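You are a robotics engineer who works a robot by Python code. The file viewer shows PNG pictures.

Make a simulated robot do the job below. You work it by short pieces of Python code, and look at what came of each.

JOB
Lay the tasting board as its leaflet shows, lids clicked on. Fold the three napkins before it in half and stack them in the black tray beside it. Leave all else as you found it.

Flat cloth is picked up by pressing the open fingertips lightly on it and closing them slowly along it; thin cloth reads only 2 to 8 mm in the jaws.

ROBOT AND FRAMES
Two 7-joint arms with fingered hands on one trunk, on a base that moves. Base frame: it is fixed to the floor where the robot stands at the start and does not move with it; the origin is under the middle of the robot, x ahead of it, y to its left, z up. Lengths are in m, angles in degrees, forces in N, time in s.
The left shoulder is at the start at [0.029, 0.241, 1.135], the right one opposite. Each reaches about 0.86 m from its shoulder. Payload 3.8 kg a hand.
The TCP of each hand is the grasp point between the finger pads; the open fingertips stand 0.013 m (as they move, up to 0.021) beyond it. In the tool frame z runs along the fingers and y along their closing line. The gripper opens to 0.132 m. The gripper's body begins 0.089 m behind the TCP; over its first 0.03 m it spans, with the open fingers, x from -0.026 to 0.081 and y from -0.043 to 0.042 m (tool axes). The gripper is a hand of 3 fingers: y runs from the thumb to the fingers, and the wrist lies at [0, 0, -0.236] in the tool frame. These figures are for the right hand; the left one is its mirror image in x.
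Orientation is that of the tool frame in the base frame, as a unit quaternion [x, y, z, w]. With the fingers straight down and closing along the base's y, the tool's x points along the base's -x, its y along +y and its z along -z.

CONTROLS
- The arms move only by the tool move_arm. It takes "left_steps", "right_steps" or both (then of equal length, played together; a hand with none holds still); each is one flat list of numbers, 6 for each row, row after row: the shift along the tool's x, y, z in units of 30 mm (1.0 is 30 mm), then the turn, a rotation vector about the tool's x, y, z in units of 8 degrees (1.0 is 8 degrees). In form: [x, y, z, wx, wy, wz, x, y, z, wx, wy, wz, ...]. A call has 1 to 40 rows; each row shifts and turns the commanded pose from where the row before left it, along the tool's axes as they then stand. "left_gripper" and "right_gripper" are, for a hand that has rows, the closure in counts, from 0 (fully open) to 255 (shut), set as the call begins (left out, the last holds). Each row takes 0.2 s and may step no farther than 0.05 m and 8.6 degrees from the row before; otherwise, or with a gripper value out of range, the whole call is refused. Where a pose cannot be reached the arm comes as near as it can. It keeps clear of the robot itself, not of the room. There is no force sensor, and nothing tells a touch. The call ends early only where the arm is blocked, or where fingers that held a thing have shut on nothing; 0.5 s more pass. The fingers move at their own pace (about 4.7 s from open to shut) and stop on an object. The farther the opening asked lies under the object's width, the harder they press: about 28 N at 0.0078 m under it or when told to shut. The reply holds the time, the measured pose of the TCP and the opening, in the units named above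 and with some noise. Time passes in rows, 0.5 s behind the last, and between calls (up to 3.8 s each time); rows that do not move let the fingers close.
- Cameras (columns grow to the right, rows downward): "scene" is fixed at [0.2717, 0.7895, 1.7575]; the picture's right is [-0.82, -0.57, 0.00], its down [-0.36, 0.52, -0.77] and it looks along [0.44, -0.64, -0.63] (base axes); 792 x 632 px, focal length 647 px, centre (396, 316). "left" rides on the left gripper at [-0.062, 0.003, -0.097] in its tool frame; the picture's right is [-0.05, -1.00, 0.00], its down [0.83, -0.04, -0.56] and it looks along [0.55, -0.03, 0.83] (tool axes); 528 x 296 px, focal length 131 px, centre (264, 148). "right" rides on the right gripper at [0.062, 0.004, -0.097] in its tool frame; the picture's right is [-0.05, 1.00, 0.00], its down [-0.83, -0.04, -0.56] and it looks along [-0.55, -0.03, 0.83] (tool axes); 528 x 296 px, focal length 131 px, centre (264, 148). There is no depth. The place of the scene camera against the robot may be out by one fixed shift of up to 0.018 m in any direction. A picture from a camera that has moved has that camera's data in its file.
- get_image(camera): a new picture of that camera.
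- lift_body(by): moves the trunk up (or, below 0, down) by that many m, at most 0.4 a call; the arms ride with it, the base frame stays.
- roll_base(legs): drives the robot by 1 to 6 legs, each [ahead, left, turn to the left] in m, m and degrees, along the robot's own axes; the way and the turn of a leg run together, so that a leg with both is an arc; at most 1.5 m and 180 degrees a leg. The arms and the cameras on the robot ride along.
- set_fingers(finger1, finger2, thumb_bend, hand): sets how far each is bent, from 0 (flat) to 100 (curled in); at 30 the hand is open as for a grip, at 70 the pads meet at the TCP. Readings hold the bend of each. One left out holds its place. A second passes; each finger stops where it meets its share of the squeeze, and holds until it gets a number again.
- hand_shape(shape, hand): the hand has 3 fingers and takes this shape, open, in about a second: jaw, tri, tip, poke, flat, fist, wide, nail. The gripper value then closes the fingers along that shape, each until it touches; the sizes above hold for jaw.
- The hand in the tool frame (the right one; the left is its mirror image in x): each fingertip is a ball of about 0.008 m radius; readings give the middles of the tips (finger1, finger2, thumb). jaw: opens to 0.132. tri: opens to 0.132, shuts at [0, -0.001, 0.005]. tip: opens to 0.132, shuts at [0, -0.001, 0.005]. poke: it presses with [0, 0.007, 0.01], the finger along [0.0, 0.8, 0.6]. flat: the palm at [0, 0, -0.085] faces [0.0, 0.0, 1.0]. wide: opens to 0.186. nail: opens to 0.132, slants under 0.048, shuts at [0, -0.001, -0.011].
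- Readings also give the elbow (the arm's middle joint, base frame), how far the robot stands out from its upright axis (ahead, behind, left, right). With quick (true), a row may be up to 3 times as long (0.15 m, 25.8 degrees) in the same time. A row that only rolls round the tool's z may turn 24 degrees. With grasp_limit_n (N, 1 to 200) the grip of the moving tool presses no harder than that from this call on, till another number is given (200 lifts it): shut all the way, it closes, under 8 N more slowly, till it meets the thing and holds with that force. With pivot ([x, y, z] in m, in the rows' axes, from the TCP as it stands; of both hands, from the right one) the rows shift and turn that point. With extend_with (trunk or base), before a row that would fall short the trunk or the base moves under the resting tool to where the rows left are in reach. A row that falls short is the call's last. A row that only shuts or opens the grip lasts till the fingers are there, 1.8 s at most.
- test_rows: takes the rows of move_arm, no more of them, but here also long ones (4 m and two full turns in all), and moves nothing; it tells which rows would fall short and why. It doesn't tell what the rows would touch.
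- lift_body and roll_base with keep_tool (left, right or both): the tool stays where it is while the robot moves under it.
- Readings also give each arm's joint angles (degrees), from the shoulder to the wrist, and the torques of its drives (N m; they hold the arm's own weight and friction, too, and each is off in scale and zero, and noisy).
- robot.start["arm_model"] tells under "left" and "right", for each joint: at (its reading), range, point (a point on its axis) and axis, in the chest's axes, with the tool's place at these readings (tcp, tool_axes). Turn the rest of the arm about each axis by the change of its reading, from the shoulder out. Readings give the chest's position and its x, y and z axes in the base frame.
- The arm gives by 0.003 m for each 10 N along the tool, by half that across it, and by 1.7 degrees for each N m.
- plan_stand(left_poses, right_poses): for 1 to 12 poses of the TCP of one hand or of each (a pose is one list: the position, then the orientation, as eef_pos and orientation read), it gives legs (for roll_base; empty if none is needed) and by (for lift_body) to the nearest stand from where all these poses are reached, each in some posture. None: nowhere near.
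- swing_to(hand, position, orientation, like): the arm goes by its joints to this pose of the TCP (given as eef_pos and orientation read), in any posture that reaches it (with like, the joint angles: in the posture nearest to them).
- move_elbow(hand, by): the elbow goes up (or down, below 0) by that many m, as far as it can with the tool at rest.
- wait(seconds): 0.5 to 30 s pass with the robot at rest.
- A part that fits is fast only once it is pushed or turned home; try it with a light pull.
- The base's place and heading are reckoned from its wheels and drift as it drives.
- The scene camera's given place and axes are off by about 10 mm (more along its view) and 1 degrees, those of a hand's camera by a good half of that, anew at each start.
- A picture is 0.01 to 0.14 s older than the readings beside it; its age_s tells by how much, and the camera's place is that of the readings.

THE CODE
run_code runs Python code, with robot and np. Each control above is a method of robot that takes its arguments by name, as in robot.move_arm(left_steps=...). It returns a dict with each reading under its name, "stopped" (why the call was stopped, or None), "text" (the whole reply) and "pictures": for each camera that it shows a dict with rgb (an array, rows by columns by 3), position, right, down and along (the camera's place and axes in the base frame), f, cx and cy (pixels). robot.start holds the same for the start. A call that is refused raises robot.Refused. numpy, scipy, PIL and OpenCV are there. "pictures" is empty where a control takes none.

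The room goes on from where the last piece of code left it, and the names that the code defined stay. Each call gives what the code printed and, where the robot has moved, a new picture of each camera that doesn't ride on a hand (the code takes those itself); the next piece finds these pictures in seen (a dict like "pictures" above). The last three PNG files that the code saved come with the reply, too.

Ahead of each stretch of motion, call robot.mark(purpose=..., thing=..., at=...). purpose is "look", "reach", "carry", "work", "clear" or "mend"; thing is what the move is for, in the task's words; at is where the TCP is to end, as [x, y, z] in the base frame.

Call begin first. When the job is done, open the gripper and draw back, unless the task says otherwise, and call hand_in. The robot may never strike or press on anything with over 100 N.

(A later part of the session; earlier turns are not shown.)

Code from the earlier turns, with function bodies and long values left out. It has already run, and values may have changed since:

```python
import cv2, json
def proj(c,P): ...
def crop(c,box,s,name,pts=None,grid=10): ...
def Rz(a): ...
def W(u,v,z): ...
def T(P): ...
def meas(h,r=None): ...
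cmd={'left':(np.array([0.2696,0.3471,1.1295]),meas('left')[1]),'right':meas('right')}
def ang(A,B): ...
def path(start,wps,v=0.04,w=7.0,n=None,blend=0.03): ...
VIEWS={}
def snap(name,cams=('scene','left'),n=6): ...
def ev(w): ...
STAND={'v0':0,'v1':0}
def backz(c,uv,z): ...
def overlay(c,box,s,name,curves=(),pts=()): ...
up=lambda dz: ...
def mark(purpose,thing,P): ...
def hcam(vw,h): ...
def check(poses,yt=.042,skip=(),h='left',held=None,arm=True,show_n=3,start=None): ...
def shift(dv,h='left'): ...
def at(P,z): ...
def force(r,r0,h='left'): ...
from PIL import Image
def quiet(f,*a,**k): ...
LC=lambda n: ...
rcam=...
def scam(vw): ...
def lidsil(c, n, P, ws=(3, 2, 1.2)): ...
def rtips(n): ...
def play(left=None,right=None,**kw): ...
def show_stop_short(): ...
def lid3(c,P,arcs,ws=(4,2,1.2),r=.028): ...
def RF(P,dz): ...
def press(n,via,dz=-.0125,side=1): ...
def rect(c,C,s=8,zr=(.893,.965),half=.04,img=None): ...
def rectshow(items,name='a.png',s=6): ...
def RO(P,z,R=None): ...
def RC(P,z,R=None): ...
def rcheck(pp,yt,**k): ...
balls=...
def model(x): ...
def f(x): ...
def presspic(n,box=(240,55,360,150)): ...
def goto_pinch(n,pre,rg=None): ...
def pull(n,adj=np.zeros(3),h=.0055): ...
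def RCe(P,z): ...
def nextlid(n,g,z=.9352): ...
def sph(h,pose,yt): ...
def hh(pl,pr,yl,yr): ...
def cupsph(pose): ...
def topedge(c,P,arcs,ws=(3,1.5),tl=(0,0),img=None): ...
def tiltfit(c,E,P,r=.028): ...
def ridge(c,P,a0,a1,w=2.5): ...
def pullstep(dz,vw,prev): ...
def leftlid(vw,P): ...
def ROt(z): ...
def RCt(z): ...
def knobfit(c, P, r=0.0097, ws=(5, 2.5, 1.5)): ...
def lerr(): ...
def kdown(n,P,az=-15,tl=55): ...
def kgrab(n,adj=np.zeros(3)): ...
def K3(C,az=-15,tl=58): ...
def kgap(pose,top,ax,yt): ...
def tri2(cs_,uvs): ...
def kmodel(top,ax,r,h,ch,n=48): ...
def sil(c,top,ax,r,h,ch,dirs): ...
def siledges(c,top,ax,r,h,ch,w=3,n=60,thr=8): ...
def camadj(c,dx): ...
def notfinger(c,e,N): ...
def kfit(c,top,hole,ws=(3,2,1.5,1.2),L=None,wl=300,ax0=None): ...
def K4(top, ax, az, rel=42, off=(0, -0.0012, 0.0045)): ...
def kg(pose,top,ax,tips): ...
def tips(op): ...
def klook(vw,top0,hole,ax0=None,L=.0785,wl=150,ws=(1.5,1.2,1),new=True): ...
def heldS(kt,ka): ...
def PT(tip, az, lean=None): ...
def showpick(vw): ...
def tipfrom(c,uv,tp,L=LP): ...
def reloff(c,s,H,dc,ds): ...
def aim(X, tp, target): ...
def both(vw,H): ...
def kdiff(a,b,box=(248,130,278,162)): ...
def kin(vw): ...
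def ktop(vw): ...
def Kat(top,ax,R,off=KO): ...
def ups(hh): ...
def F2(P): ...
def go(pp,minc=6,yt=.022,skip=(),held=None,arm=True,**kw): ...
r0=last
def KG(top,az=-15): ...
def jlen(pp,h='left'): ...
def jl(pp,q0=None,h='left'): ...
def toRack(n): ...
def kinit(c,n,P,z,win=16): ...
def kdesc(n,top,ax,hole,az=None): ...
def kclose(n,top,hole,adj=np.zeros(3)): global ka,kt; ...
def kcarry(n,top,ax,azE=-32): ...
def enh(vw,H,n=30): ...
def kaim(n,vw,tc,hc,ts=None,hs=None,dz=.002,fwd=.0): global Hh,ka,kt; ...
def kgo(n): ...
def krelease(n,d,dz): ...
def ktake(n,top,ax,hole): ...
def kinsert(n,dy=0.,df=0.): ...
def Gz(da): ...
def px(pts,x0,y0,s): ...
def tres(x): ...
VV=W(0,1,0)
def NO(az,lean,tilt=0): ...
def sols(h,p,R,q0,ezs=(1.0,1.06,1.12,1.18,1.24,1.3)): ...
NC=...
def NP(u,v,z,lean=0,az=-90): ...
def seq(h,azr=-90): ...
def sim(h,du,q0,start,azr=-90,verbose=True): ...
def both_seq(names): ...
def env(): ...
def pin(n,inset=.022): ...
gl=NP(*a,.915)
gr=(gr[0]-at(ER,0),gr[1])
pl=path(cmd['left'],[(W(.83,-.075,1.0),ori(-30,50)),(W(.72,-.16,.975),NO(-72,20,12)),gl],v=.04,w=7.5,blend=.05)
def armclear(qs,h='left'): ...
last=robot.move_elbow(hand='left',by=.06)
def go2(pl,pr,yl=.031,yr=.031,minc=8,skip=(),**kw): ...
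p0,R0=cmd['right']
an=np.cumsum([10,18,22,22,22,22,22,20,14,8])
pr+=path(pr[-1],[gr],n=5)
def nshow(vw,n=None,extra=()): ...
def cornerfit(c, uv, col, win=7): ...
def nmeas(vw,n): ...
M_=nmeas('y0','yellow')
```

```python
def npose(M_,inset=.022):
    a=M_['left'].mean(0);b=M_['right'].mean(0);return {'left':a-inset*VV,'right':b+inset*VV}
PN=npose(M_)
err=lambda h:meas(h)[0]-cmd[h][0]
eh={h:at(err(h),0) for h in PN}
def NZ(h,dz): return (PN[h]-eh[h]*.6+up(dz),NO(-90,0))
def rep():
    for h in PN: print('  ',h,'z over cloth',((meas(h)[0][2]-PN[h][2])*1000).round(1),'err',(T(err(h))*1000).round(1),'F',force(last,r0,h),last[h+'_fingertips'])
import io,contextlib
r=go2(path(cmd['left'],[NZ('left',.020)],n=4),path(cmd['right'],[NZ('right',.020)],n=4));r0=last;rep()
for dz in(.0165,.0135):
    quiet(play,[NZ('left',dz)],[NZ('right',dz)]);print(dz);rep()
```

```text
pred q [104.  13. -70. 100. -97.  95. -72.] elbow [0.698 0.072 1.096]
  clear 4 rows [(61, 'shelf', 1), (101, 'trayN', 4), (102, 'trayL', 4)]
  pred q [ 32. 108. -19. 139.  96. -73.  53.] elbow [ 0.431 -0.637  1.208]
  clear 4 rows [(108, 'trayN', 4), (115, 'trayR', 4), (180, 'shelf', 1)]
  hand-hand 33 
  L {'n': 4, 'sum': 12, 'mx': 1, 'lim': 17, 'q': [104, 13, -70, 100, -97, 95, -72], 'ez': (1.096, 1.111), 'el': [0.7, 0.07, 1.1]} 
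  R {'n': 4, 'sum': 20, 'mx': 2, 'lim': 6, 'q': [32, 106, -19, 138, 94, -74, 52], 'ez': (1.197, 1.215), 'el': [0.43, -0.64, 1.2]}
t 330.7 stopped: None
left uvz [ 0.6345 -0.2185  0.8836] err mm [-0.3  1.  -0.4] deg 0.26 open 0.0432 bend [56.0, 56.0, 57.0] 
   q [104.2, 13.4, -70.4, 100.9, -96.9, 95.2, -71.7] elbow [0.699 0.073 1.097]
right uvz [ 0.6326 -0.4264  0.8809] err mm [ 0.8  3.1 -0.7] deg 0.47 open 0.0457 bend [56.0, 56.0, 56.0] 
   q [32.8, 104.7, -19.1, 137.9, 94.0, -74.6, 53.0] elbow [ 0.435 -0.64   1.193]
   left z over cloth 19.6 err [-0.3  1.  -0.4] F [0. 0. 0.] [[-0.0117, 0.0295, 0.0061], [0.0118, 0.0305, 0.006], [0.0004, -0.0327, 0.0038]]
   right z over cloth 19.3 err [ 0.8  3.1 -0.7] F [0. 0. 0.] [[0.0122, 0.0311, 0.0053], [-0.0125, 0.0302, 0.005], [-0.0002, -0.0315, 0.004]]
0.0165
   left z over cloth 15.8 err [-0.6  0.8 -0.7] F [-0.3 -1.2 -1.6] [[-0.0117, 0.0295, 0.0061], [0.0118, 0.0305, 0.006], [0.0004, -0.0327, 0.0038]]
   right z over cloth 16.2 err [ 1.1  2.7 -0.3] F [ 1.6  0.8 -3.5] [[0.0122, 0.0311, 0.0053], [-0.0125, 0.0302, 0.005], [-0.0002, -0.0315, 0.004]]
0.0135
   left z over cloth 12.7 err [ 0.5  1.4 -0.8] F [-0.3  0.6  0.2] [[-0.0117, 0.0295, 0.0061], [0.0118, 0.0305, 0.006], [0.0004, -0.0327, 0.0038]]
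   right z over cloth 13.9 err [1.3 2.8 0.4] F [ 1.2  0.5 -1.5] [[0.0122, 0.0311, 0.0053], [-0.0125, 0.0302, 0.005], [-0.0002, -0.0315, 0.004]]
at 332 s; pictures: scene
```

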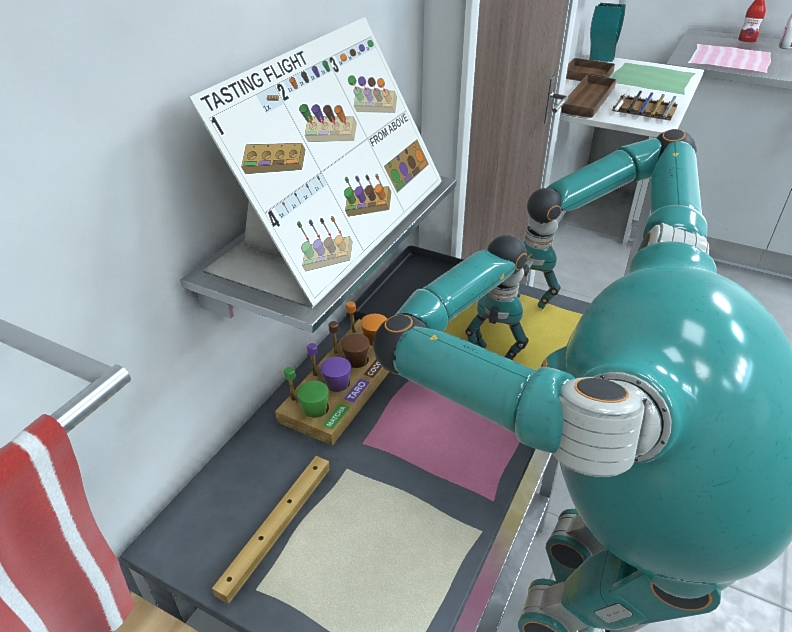

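```python
def NZ(h,dz,lean=1.2): return (PN[h]-eh[h]*.6+up(dz),NO(-90,lean))
e0={'left':-.0006,'right':-.0005};dzs={'left':.0135,'right':.0135}
for i in range(4):
    todo=[h for h in PN if err(h)[2]-e0[h]<.0014]
    if not todo:break
    for h in todo:dzs[h]-=.0018
    quiet(play,[NZ('left',dzs['left'])],[NZ('right',dzs['right'])]);print(dzs);rep()
snap('y1',('left','right'),n=6);STAND['y1']=1;nshow('y1','yellow')
```

```text
{'left': 0.0117, 'right': 0.0117}
   left z over cloth 11.9 err [-0.2  1.3  0.2] F [-1.1  0.2  2.2] [[-0.0117, 0.0295, 0.0061], [0.0118, 0.0305, 0.006], [-0.0006, -0.0314, 0.0041]]
   right z over cloth 12.9 err [0.7 3.1 1.2] F [0.9 0.7 3.2] [[0.0122, 0.0311, 0.0053], [-0.0116, 0.0308, 0.0048], [0.0008, -0.0309, 0.0035]]
{'left': 0.0099, 'right': 0.0117}
   left z over cloth 11.7 err [-0.4  1.3  1.8] F [-0.6 -0.2  3.5] [[-0.0117, 0.0295, 0.0061], [0.0118, 0.0305, 0.006], [-0.0006, -0.0314, 0.0041]]
   right z over cloth 13.3 err [0.4 3.2 1.6] F [-0.2 -0.6  4.9] [[0.0122, 0.0311, 0.0053], [-0.0116, 0.0308, 0.0048], [0.0008, -0.0309, 0.0035]]
at 333 s; pictures: scene, a.png
```

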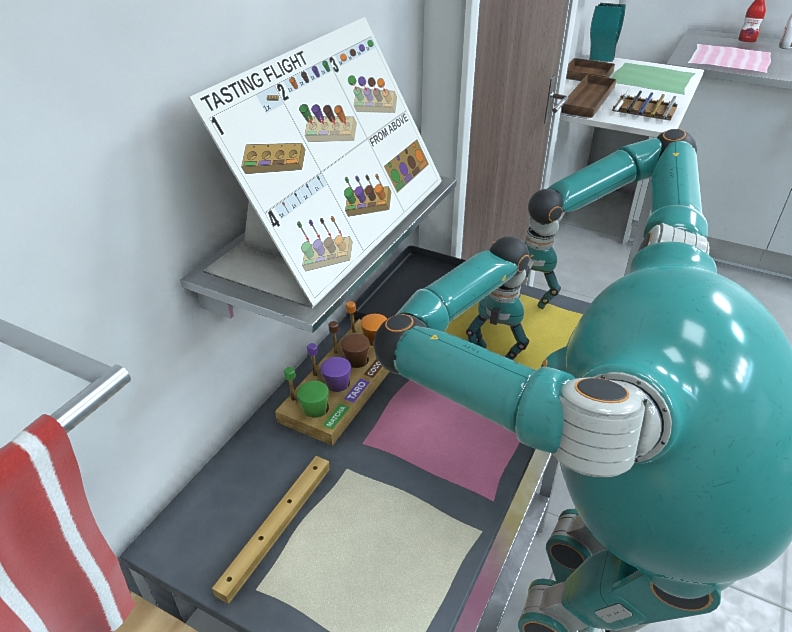

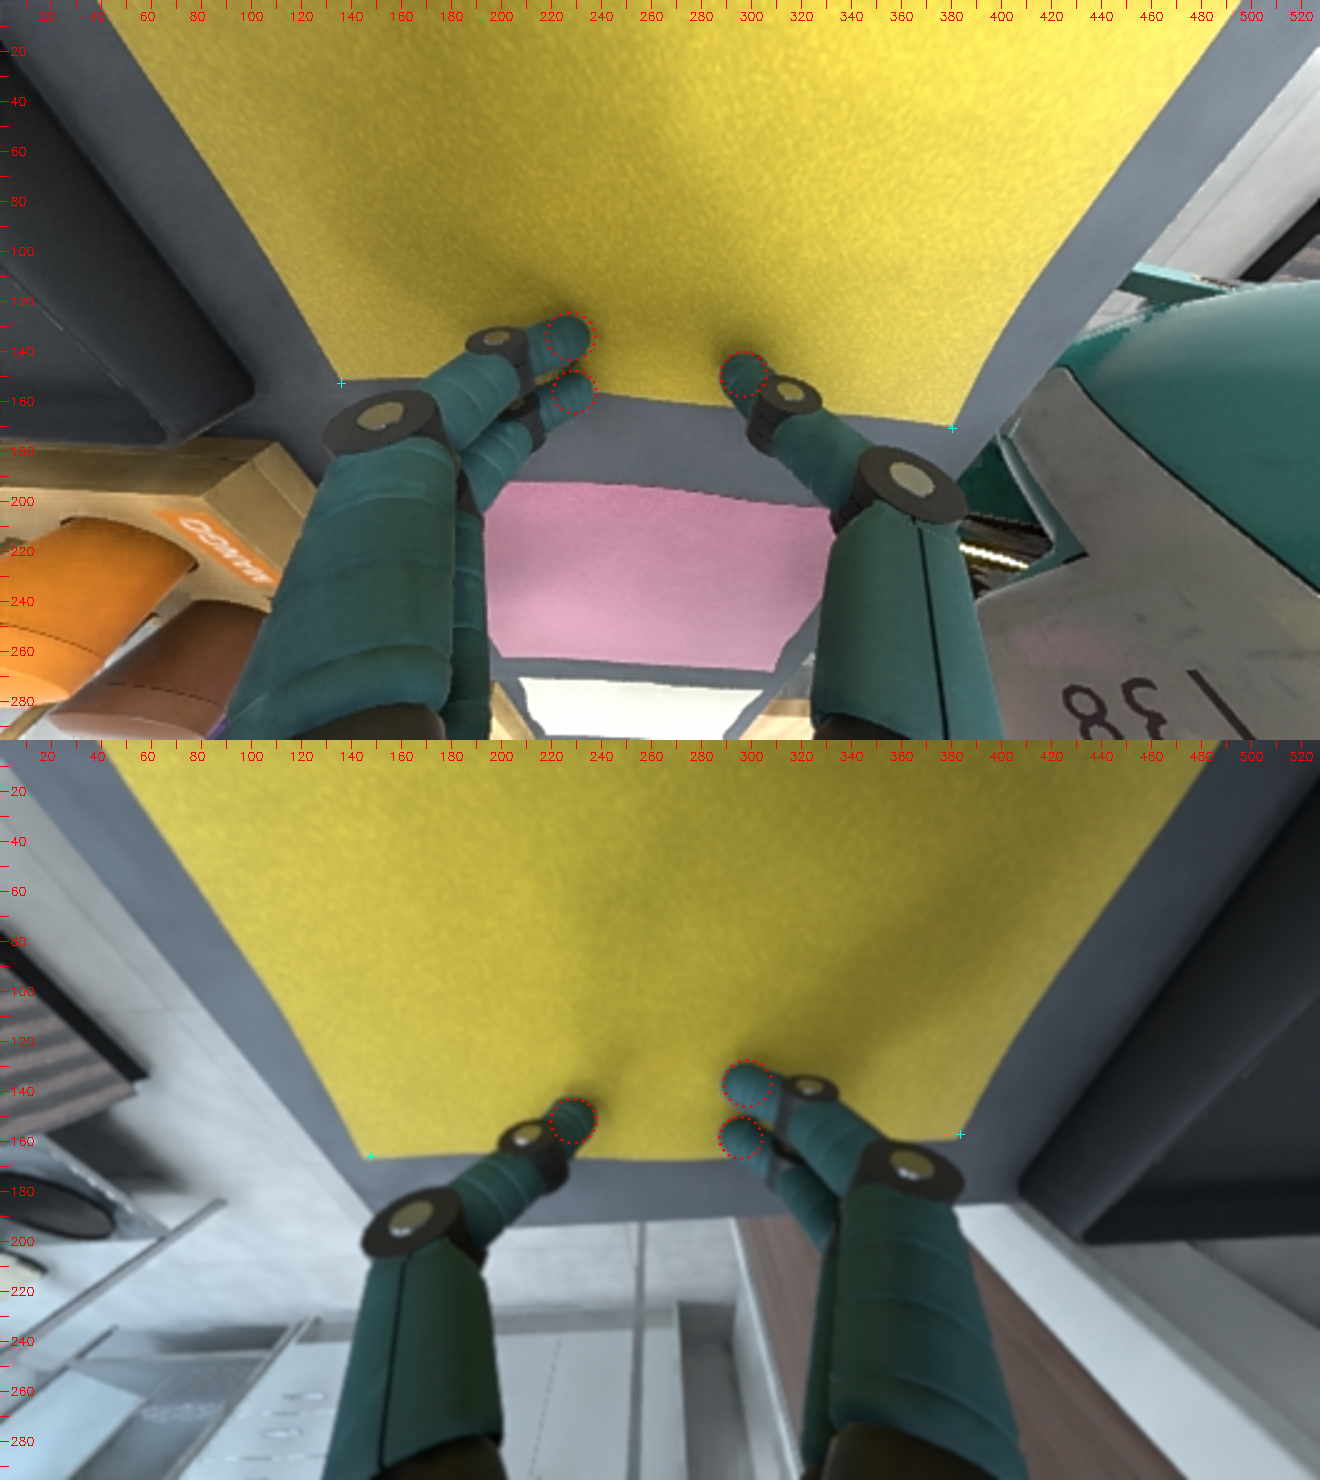

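```python
mark('work','yellow napkin',cmd['left'][0])
r=play([cmd['left']]*4,[cmd['right']]*4,lg=212,rg=212,grasp_limit_n=7);rep()
snap('y2',('left','right'),n=6);STAND['y2']=1;nshow('y2','yellow')
```

```text
t 335.1 stopped: None
left uvz [ 0.6352 -0.2187  0.874 ] err mm [0.4 0.9 0.1] deg 0.18 open 0.0198 bend [67.0, 66.0, 65.0] 
   q [103.8, 13.1, -71.7, 101.3, -98.7, 94.5, -71.1] elbow [0.698 0.072 1.093]
right uvz [ 0.6329 -0.4259  0.874 ] err mm [1.  3.6 0.7] deg 0.22 open 0.0208 bend [66.0, 65.0, 65.0] 
   q [31.9, 104.4, -19.6, 138.5, 91.7, -73.5, 53.8] elbow [ 0.434 -0.641  1.19 ]
   left z over cloth 10.0 err [0.4 0.9 0.1] F [ 0.9 -0.4  1. ] [[-0.0124, 0.0139, 0.0047], [0.0118, 0.0153, 0.0044], [-0.0007, -0.0153, 0.0015]]
   right z over cloth 12.4 err [1.  3.6 0.7] F [1.8 1.1 0.8] [[0.012, 0.0156, 0.0044], [-0.0117, 0.0164, 0.0035], [-0.0009, -0.0156, 0.0022]]
at 335 s; pictures: scene, a.png
```

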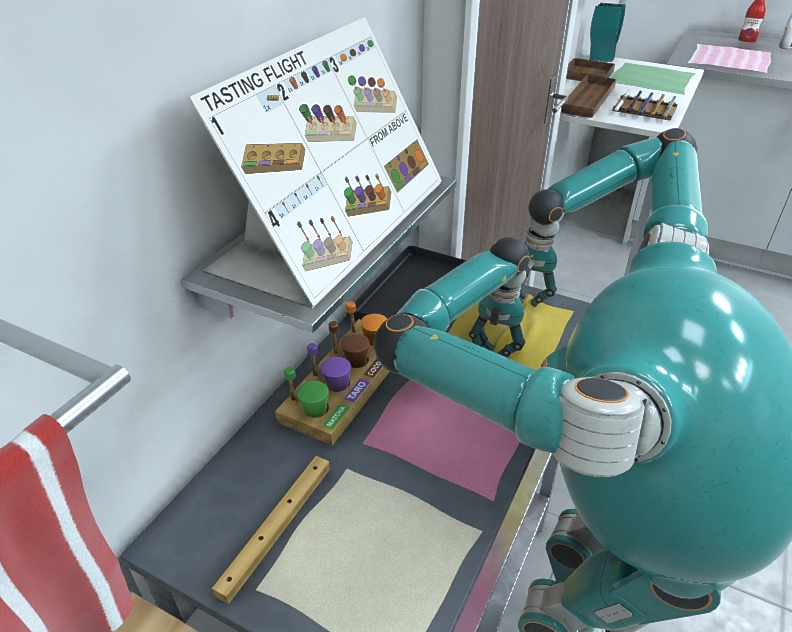

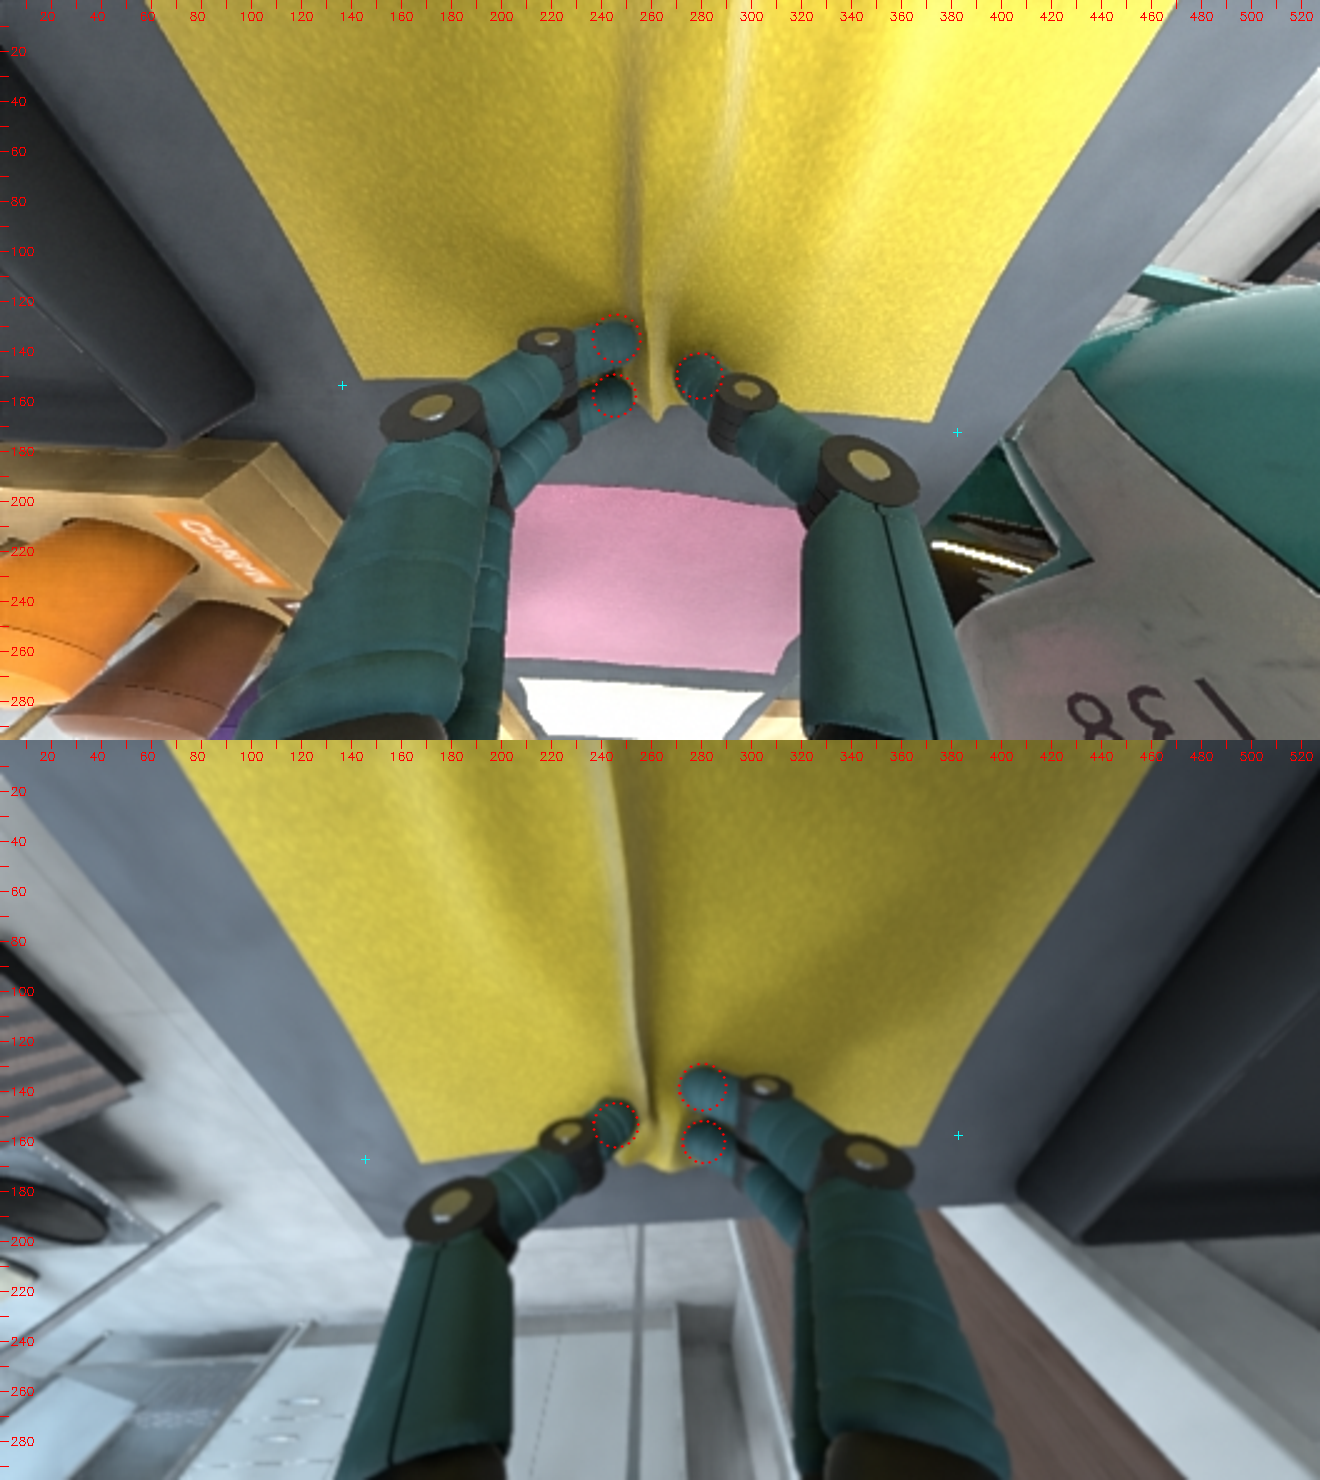

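```python
L_=[shift(-up(z)) for z in(.0015,.0022,.0028,.003,.003)];R_=[shift(-up(z),'right') for z in(.001,.0017,.0022,.0025,.0025)]
quiet(play,L_[:1],R_[:1])
r=play(L_[1:],R_[1:],lg=255,rg=255);rep()
snap('y3',('left','right'),n=6);STAND['y3']=1
def nzoom(vw,box=(130,60,400,220),s=4.5):
    Image.fromarray(np.vstack([crop(VIEWS[vw][h],box,s,'a.png',grid=20) for h in('left','right')])).save('a.png')
nzoom('y3')
```

```text
t 337.1 stopped: None
left uvz [ 0.6368 -0.2185  0.8735] err mm [2.  1.1 2.6] deg 0.43 open 0.0132 bend [70.0, 67.0, 67.0] 
   q [103.9, 13.1, -71.9, 101.2, -99.0, 94.4, -71.2] elbow [0.698 0.072 1.093]
right uvz [ 0.6344 -0.4262  0.8732] err mm [2.5 3.3 2.4] deg 0.30 open 0.0145 bend [68.0, 67.0, 67.0] 
   q [31.9, 104.1, -19.7, 138.4, 91.1, -73.5, 53.9] elbow [ 0.435 -0.641  1.188]
   left z over cloth 9.5 err [2.  1.1 2.6] F [3.3 0.2 6.3] [[-0.012, 0.0106, 0.0039], [0.0123, 0.0133, 0.0038], [0.0, -0.0099, 0.002]]
   right z over cloth 11.6 err [2.5 3.3 2.4] F [5.4 1.  3.5] [[0.012, 0.0117, 0.0033], [-0.0119, 0.0139, 0.0035], [0.0002, -0.0098, 0.0018]]
at 337 s; pictures: scene, a.png
```

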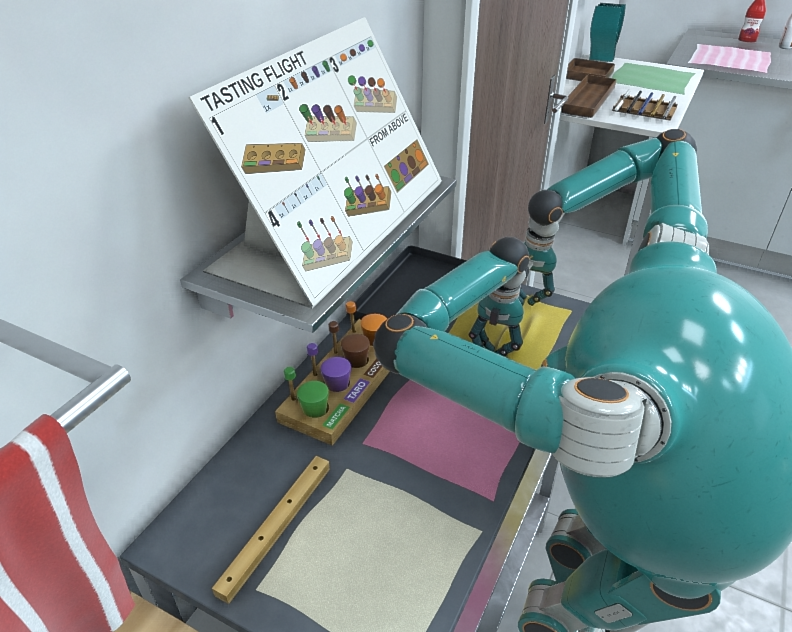

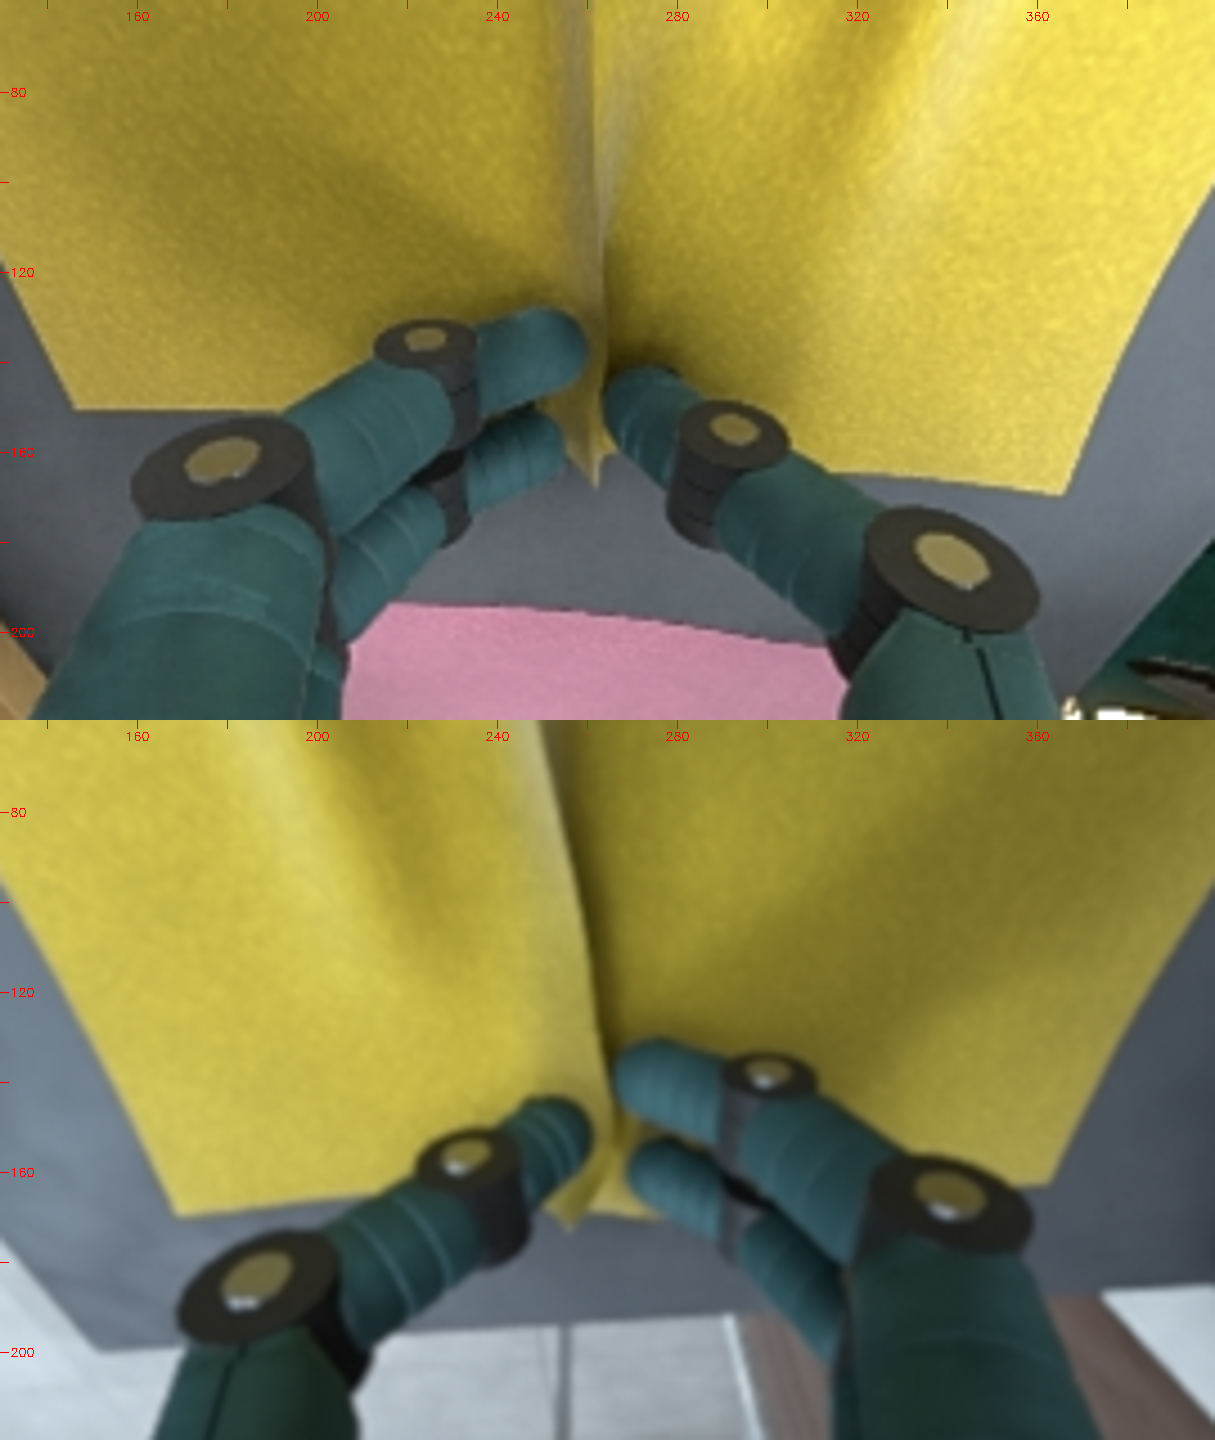

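```python
r=play([shift(up(z)) for z in(.0003,.001,.0015,.0018)],[shift(up(z),'right') for z in(.0003,.001,.0015,.0018)],lg=255,rg=255,grasp_limit_n=20);rep()
snap('y4',('left','right'),n=6);STAND['y4']=1;nzoom('y4')
```

```text
t 338.2 stopped: None
left uvz [ 0.6349 -0.2188  0.8735] err mm [0.1 0.8 0.8] deg 0.37 open 0.0067 bend [70.0, 72.0, 69.0] 
   q [103.8, 13.2, -71.8, 101.4, -98.9, 94.3, -71.0] elbow [0.698 0.072 1.093]
right uvz [ 0.633  -0.4259  0.8741] err mm [1.1 3.6 1.5] deg 0.23 open 0.009 bend [70.0, 69.0, 69.0] 
   q [31.9, 104.4, -19.6, 138.5, 91.6, -73.4, 53.8] elbow [ 0.434 -0.641  1.19 ]
   left z over cloth 9.5 err [0.1 0.8 0.8] F [ 2.  -0.8  2.7] [[-0.0118, 0.0075, 0.004], [0.0122, 0.0052, 0.0022], [0.0007, -0.0072, 0.0013]]
   right z over cloth 12.5 err [1.1 3.6 1.5] F [1.8 2.7 3.7] [[0.0116, 0.0089, 0.0026], [-0.012, 0.0106, 0.0041], [0.0004, -0.0071, 0.001]]
at 338 s; pictures: scene, a.png
```

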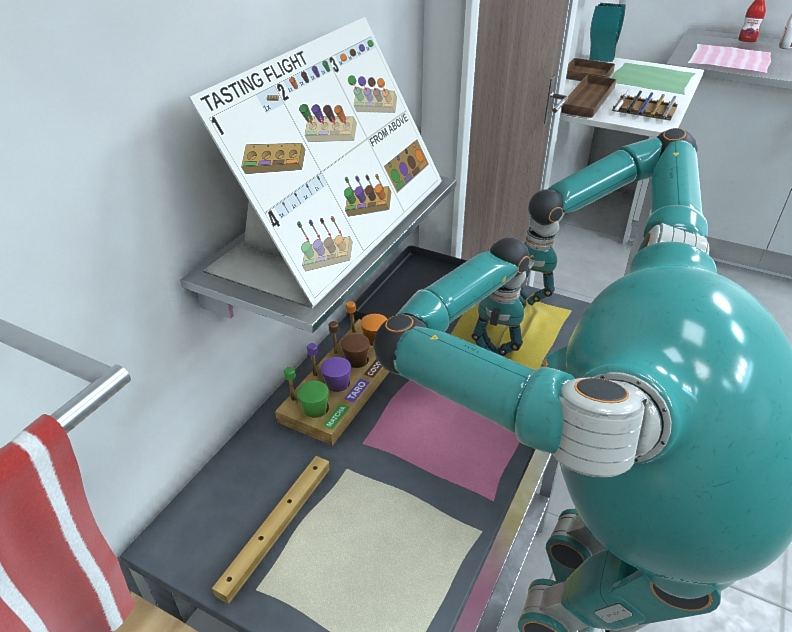

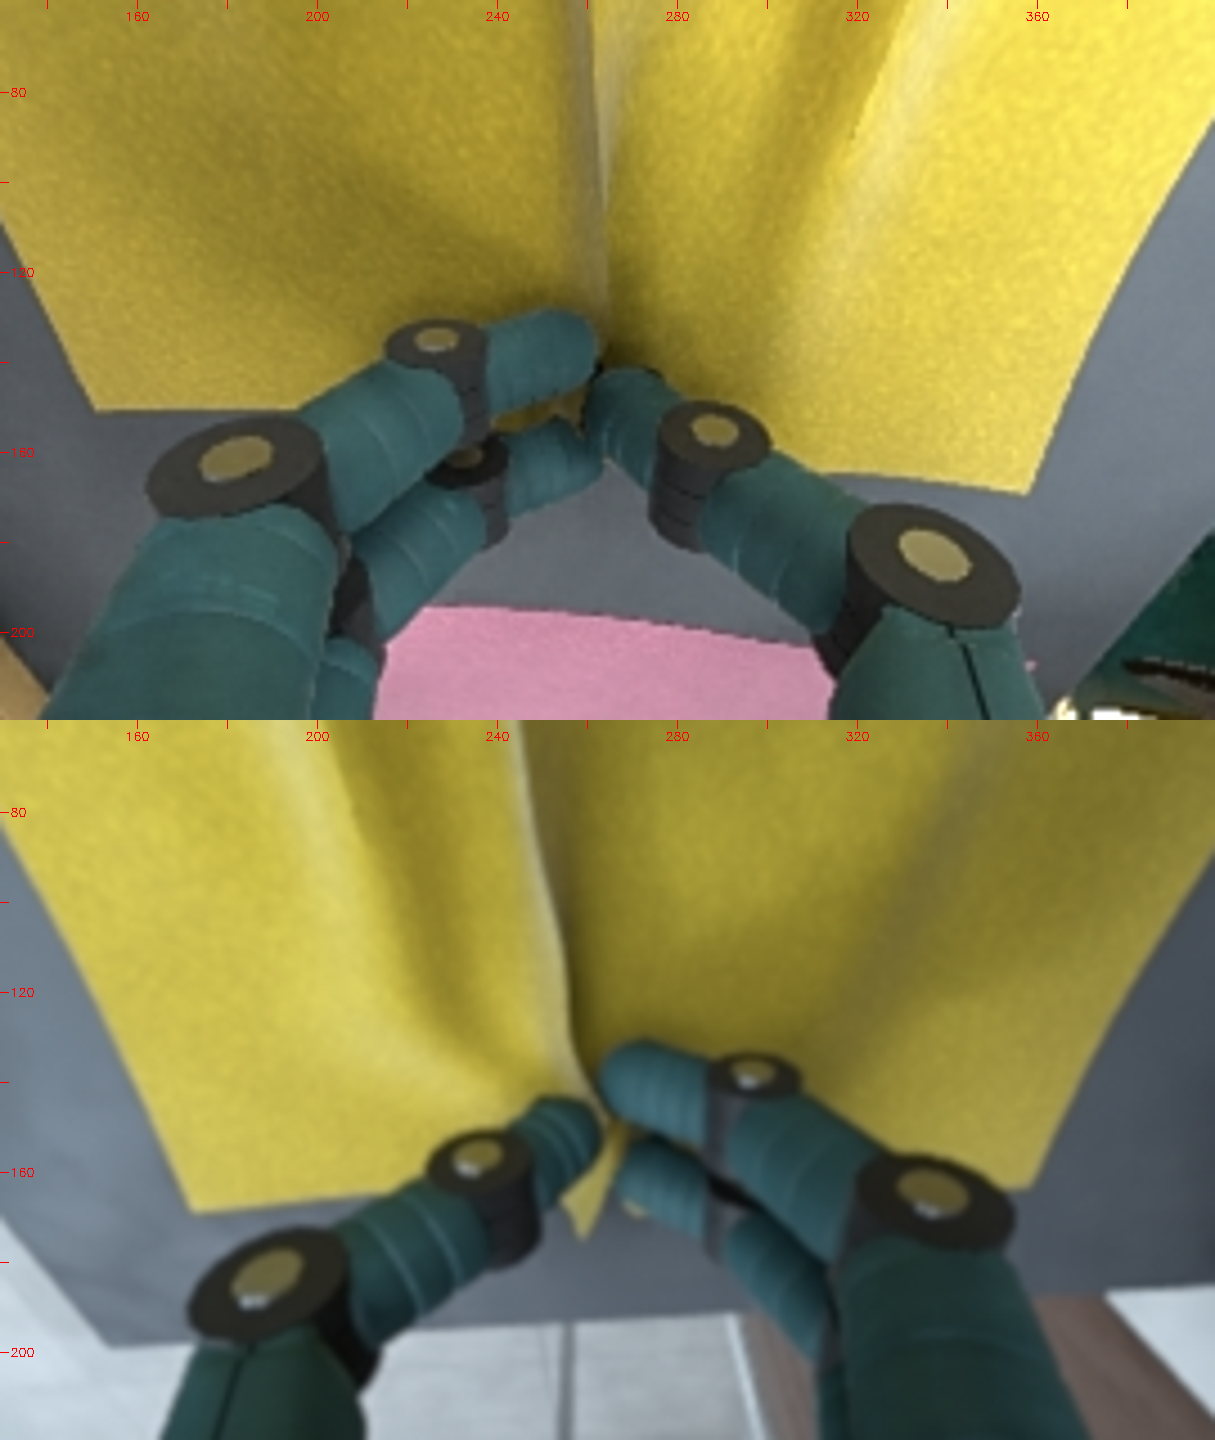

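```python
zs=(.003,.008,.015,.022,.026)
r=play([shift(up(z)) for z in zs],[shift(up(z),'right') for z in zs]);rep()
snap('y5',('scene','left','right'),n=6);STAND['y5']=1;nzoom('y5',(100,20,430,220),3.6)
```

```text
t 339.7 stopped: None
left uvz [ 0.634  -0.2194  0.8979] err mm [-0.8  0.2 -0.8] deg 0.12 open 0.004 bend [71.0, 72.0, 70.0] 
   q [105.9, 13.4, -69.5, 101.6, -96.1, 96.1, -70.7] elbow [0.7   0.071 1.107]
right uvz [ 0.6319 -0.4255  0.8978] err mm [ 0.1  4.  -0.8] deg 0.46 open 0.005 bend [71.0, 71.0, 70.0] 
   q [32.7, 108.9, -17.3, 138.6, 97.6, -72.5, 52.2] elbow [ 0.43  -0.635  1.216]
   left z over cloth 33.9 err [-0.8  0.2 -0.8] F [-0.5 -2.8 -1.3] [[-0.0126, 0.0055, 0.0036], [0.0124, 0.0042, 0.0029], [0.0, -0.0048, 0.001]]
   right z over cloth 36.2 err [ 0.1  4.  -0.8] F [ 0.5  4.4 -2.3] [[0.0119, 0.0071, 0.0031], [-0.0125, 0.0072, 0.0033], [-0.0001, -0.0065, 0.0021]]
at 340 s; pictures: scene, a.png
```

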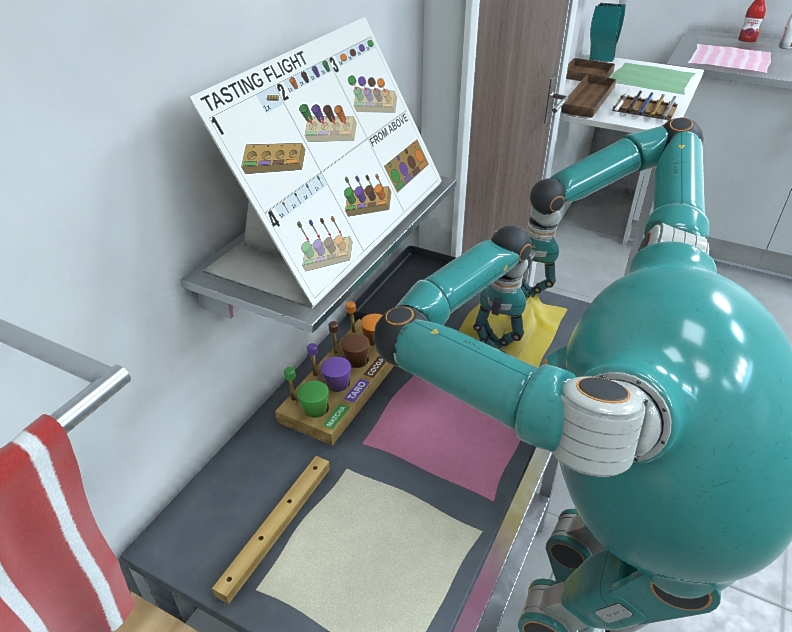

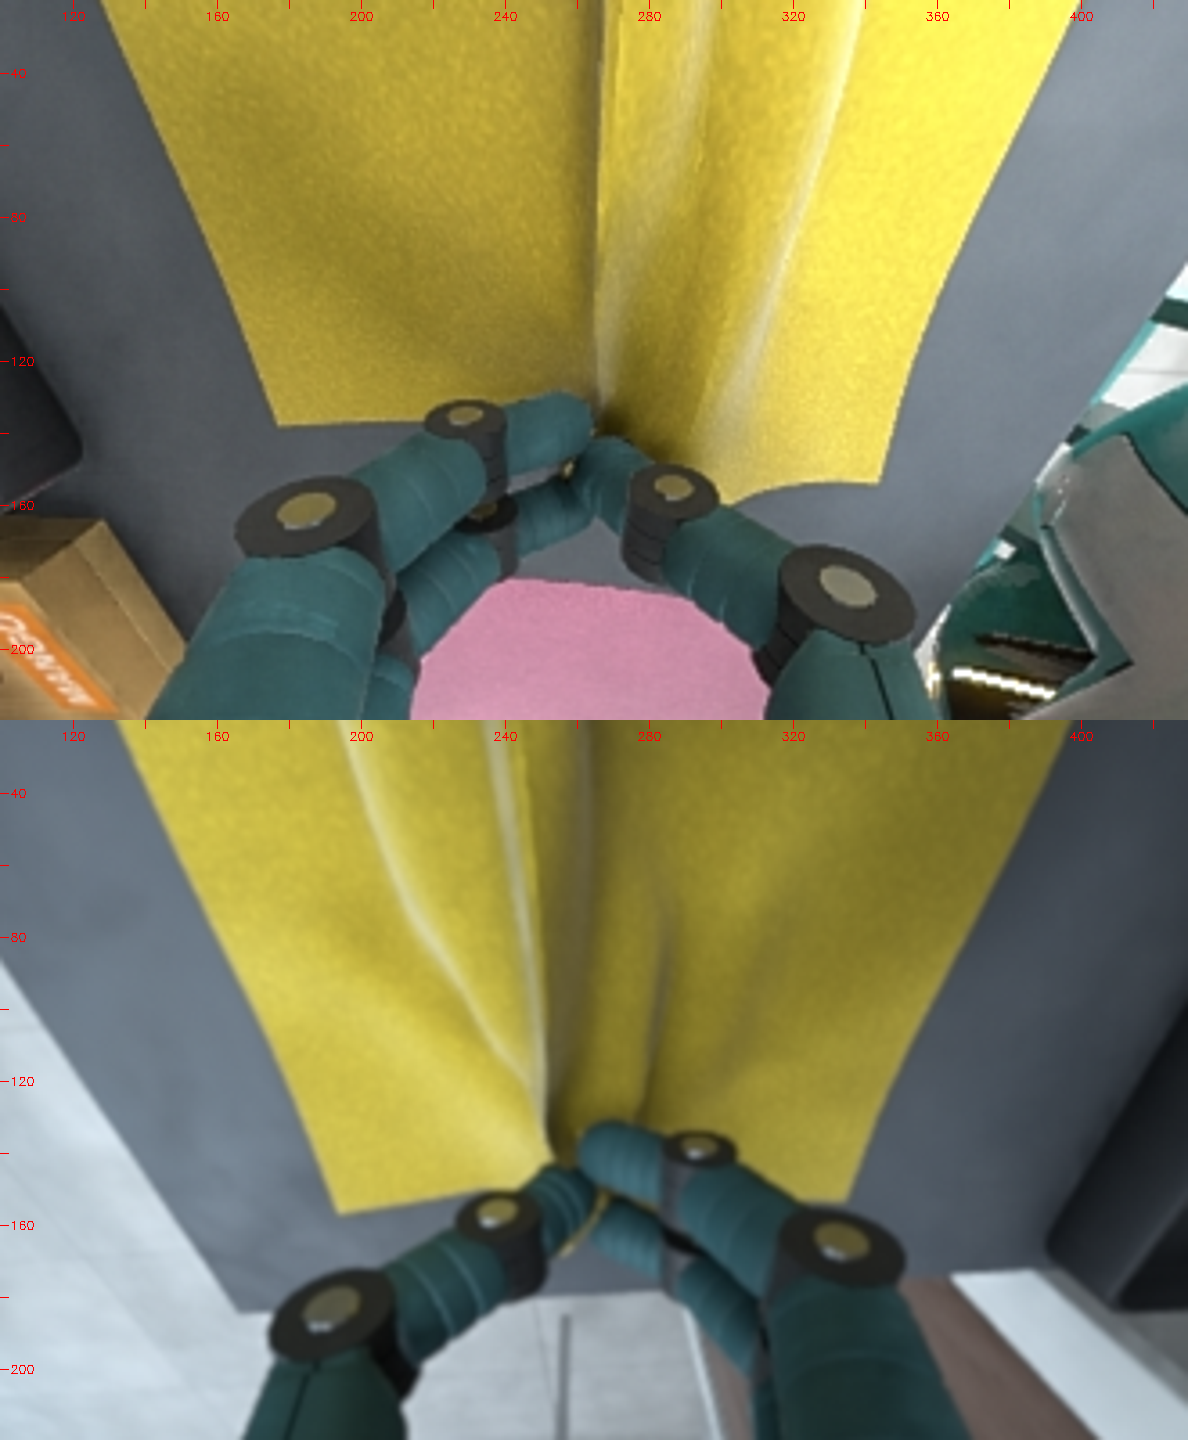

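```python
mark('work','yellow napkin',W(.66,-.225,1.01))
def pair(u,v,z,lean,half):
    # v is the napkin's middle; offsets take each hand's told-minus-true error
    return (W(u,v+half,z)+OFF['left'],NO(-90,lean)),(W(u,v-half,z)+OFF['right'],NO(-90,lean))
OFF={'left':W(.0004,-.0006,-.0006),'right':W(.0015,-.0045,-.003)}
HALF=(T(cmd['left'][0]-OFF['left'])[1]-T(cmd['right'][0]-OFF['right'])[1])/2-.0015;vm=(T(cmd['left'][0]-OFF['left'])[1]+T(cmd['right'][0]-OFF['right'])[1])/2;print(HALF,vm)
def path2(wps,n=None,v=.035,w=7,blend=.03):
    P=[pair(*x,HALF) for x in wps];L=path(cmd['left'],[a for a,b in P],n=n,v=v,w=w,blend=blend);Rr=path(cmd['right'],[b for a,b in P],n=len(L),v=v,w=w,blend=blend);return L,Rr
L_,R_=path2([(.634,vm,.92,1),(.65,vm,1.005,2)],v=.02)
r=go2(L_,R_,yl=.009,yr=.009)
snap('y6',('scene','left','right'),n=6);STAND['y6']=1;nshow('y6')
crop(scam('y6'),(440,190,620,380),5,'b.png');
```

```text
0.10151192475484952 -0.3219921938961542
  pred q [116.  15. -60.  96. -86. 104. -74.] elbow [0.698 0.064 1.17 ]
  clear 7 rows [(17, 'shelf', 7), (116, 'trayN', 1), (118, 'trayL', 1)]
  pred q [ 41. 121.  -9. 132. 118. -78.  43.] elbow [ 0.405 -0.609  1.283]
  clear 7 rows [(124, 'trayN', 1), (129, 'trayR', 1), (157, 'shelf', 7)]
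  hand-hand 32 
  L {'n': 7, 'sum': 46, 'mx': 1, 'lim': 11, 'q': [116, 15, -60, 96, -86, 104, -74], 'ez': (1.112, 1.17), 'el': [0.7, 0.06, 1.17]} 
  R {'n': 7, 'sum': 69, 'mx': 3, 'lim': 5, 'q': [40, 117, -8, 131, 116, -81, 45], 'ez': (1.231, 1.265), 'el': [0.41, -0.62, 1.27]}
t 341.9 stopped: None
left uvz [ 0.65   -0.2212  1.0036] err mm [-0.4 -0.1 -0.8] deg 0.53 open 0.004 bend [71.0, 72.0, 70.0] 
   q [120.1, 17.7, -65.6, 97.0, -82.3, 97.5, -73.7] elbow [0.696 0.07  1.199]
right uvz [ 0.6519 -0.4262  1.0016] err mm [ 0.4  1.8 -0.4] deg 0.38 open 0.0045 bend [71.0, 71.0, 70.0] 
   q [45.0, 113.5, -11.2, 131.7, 114.0, -83.7, 46.9] elbow [ 0.419 -0.625  1.249]
at 343 s; pictures: scene, a.png, b.png
```

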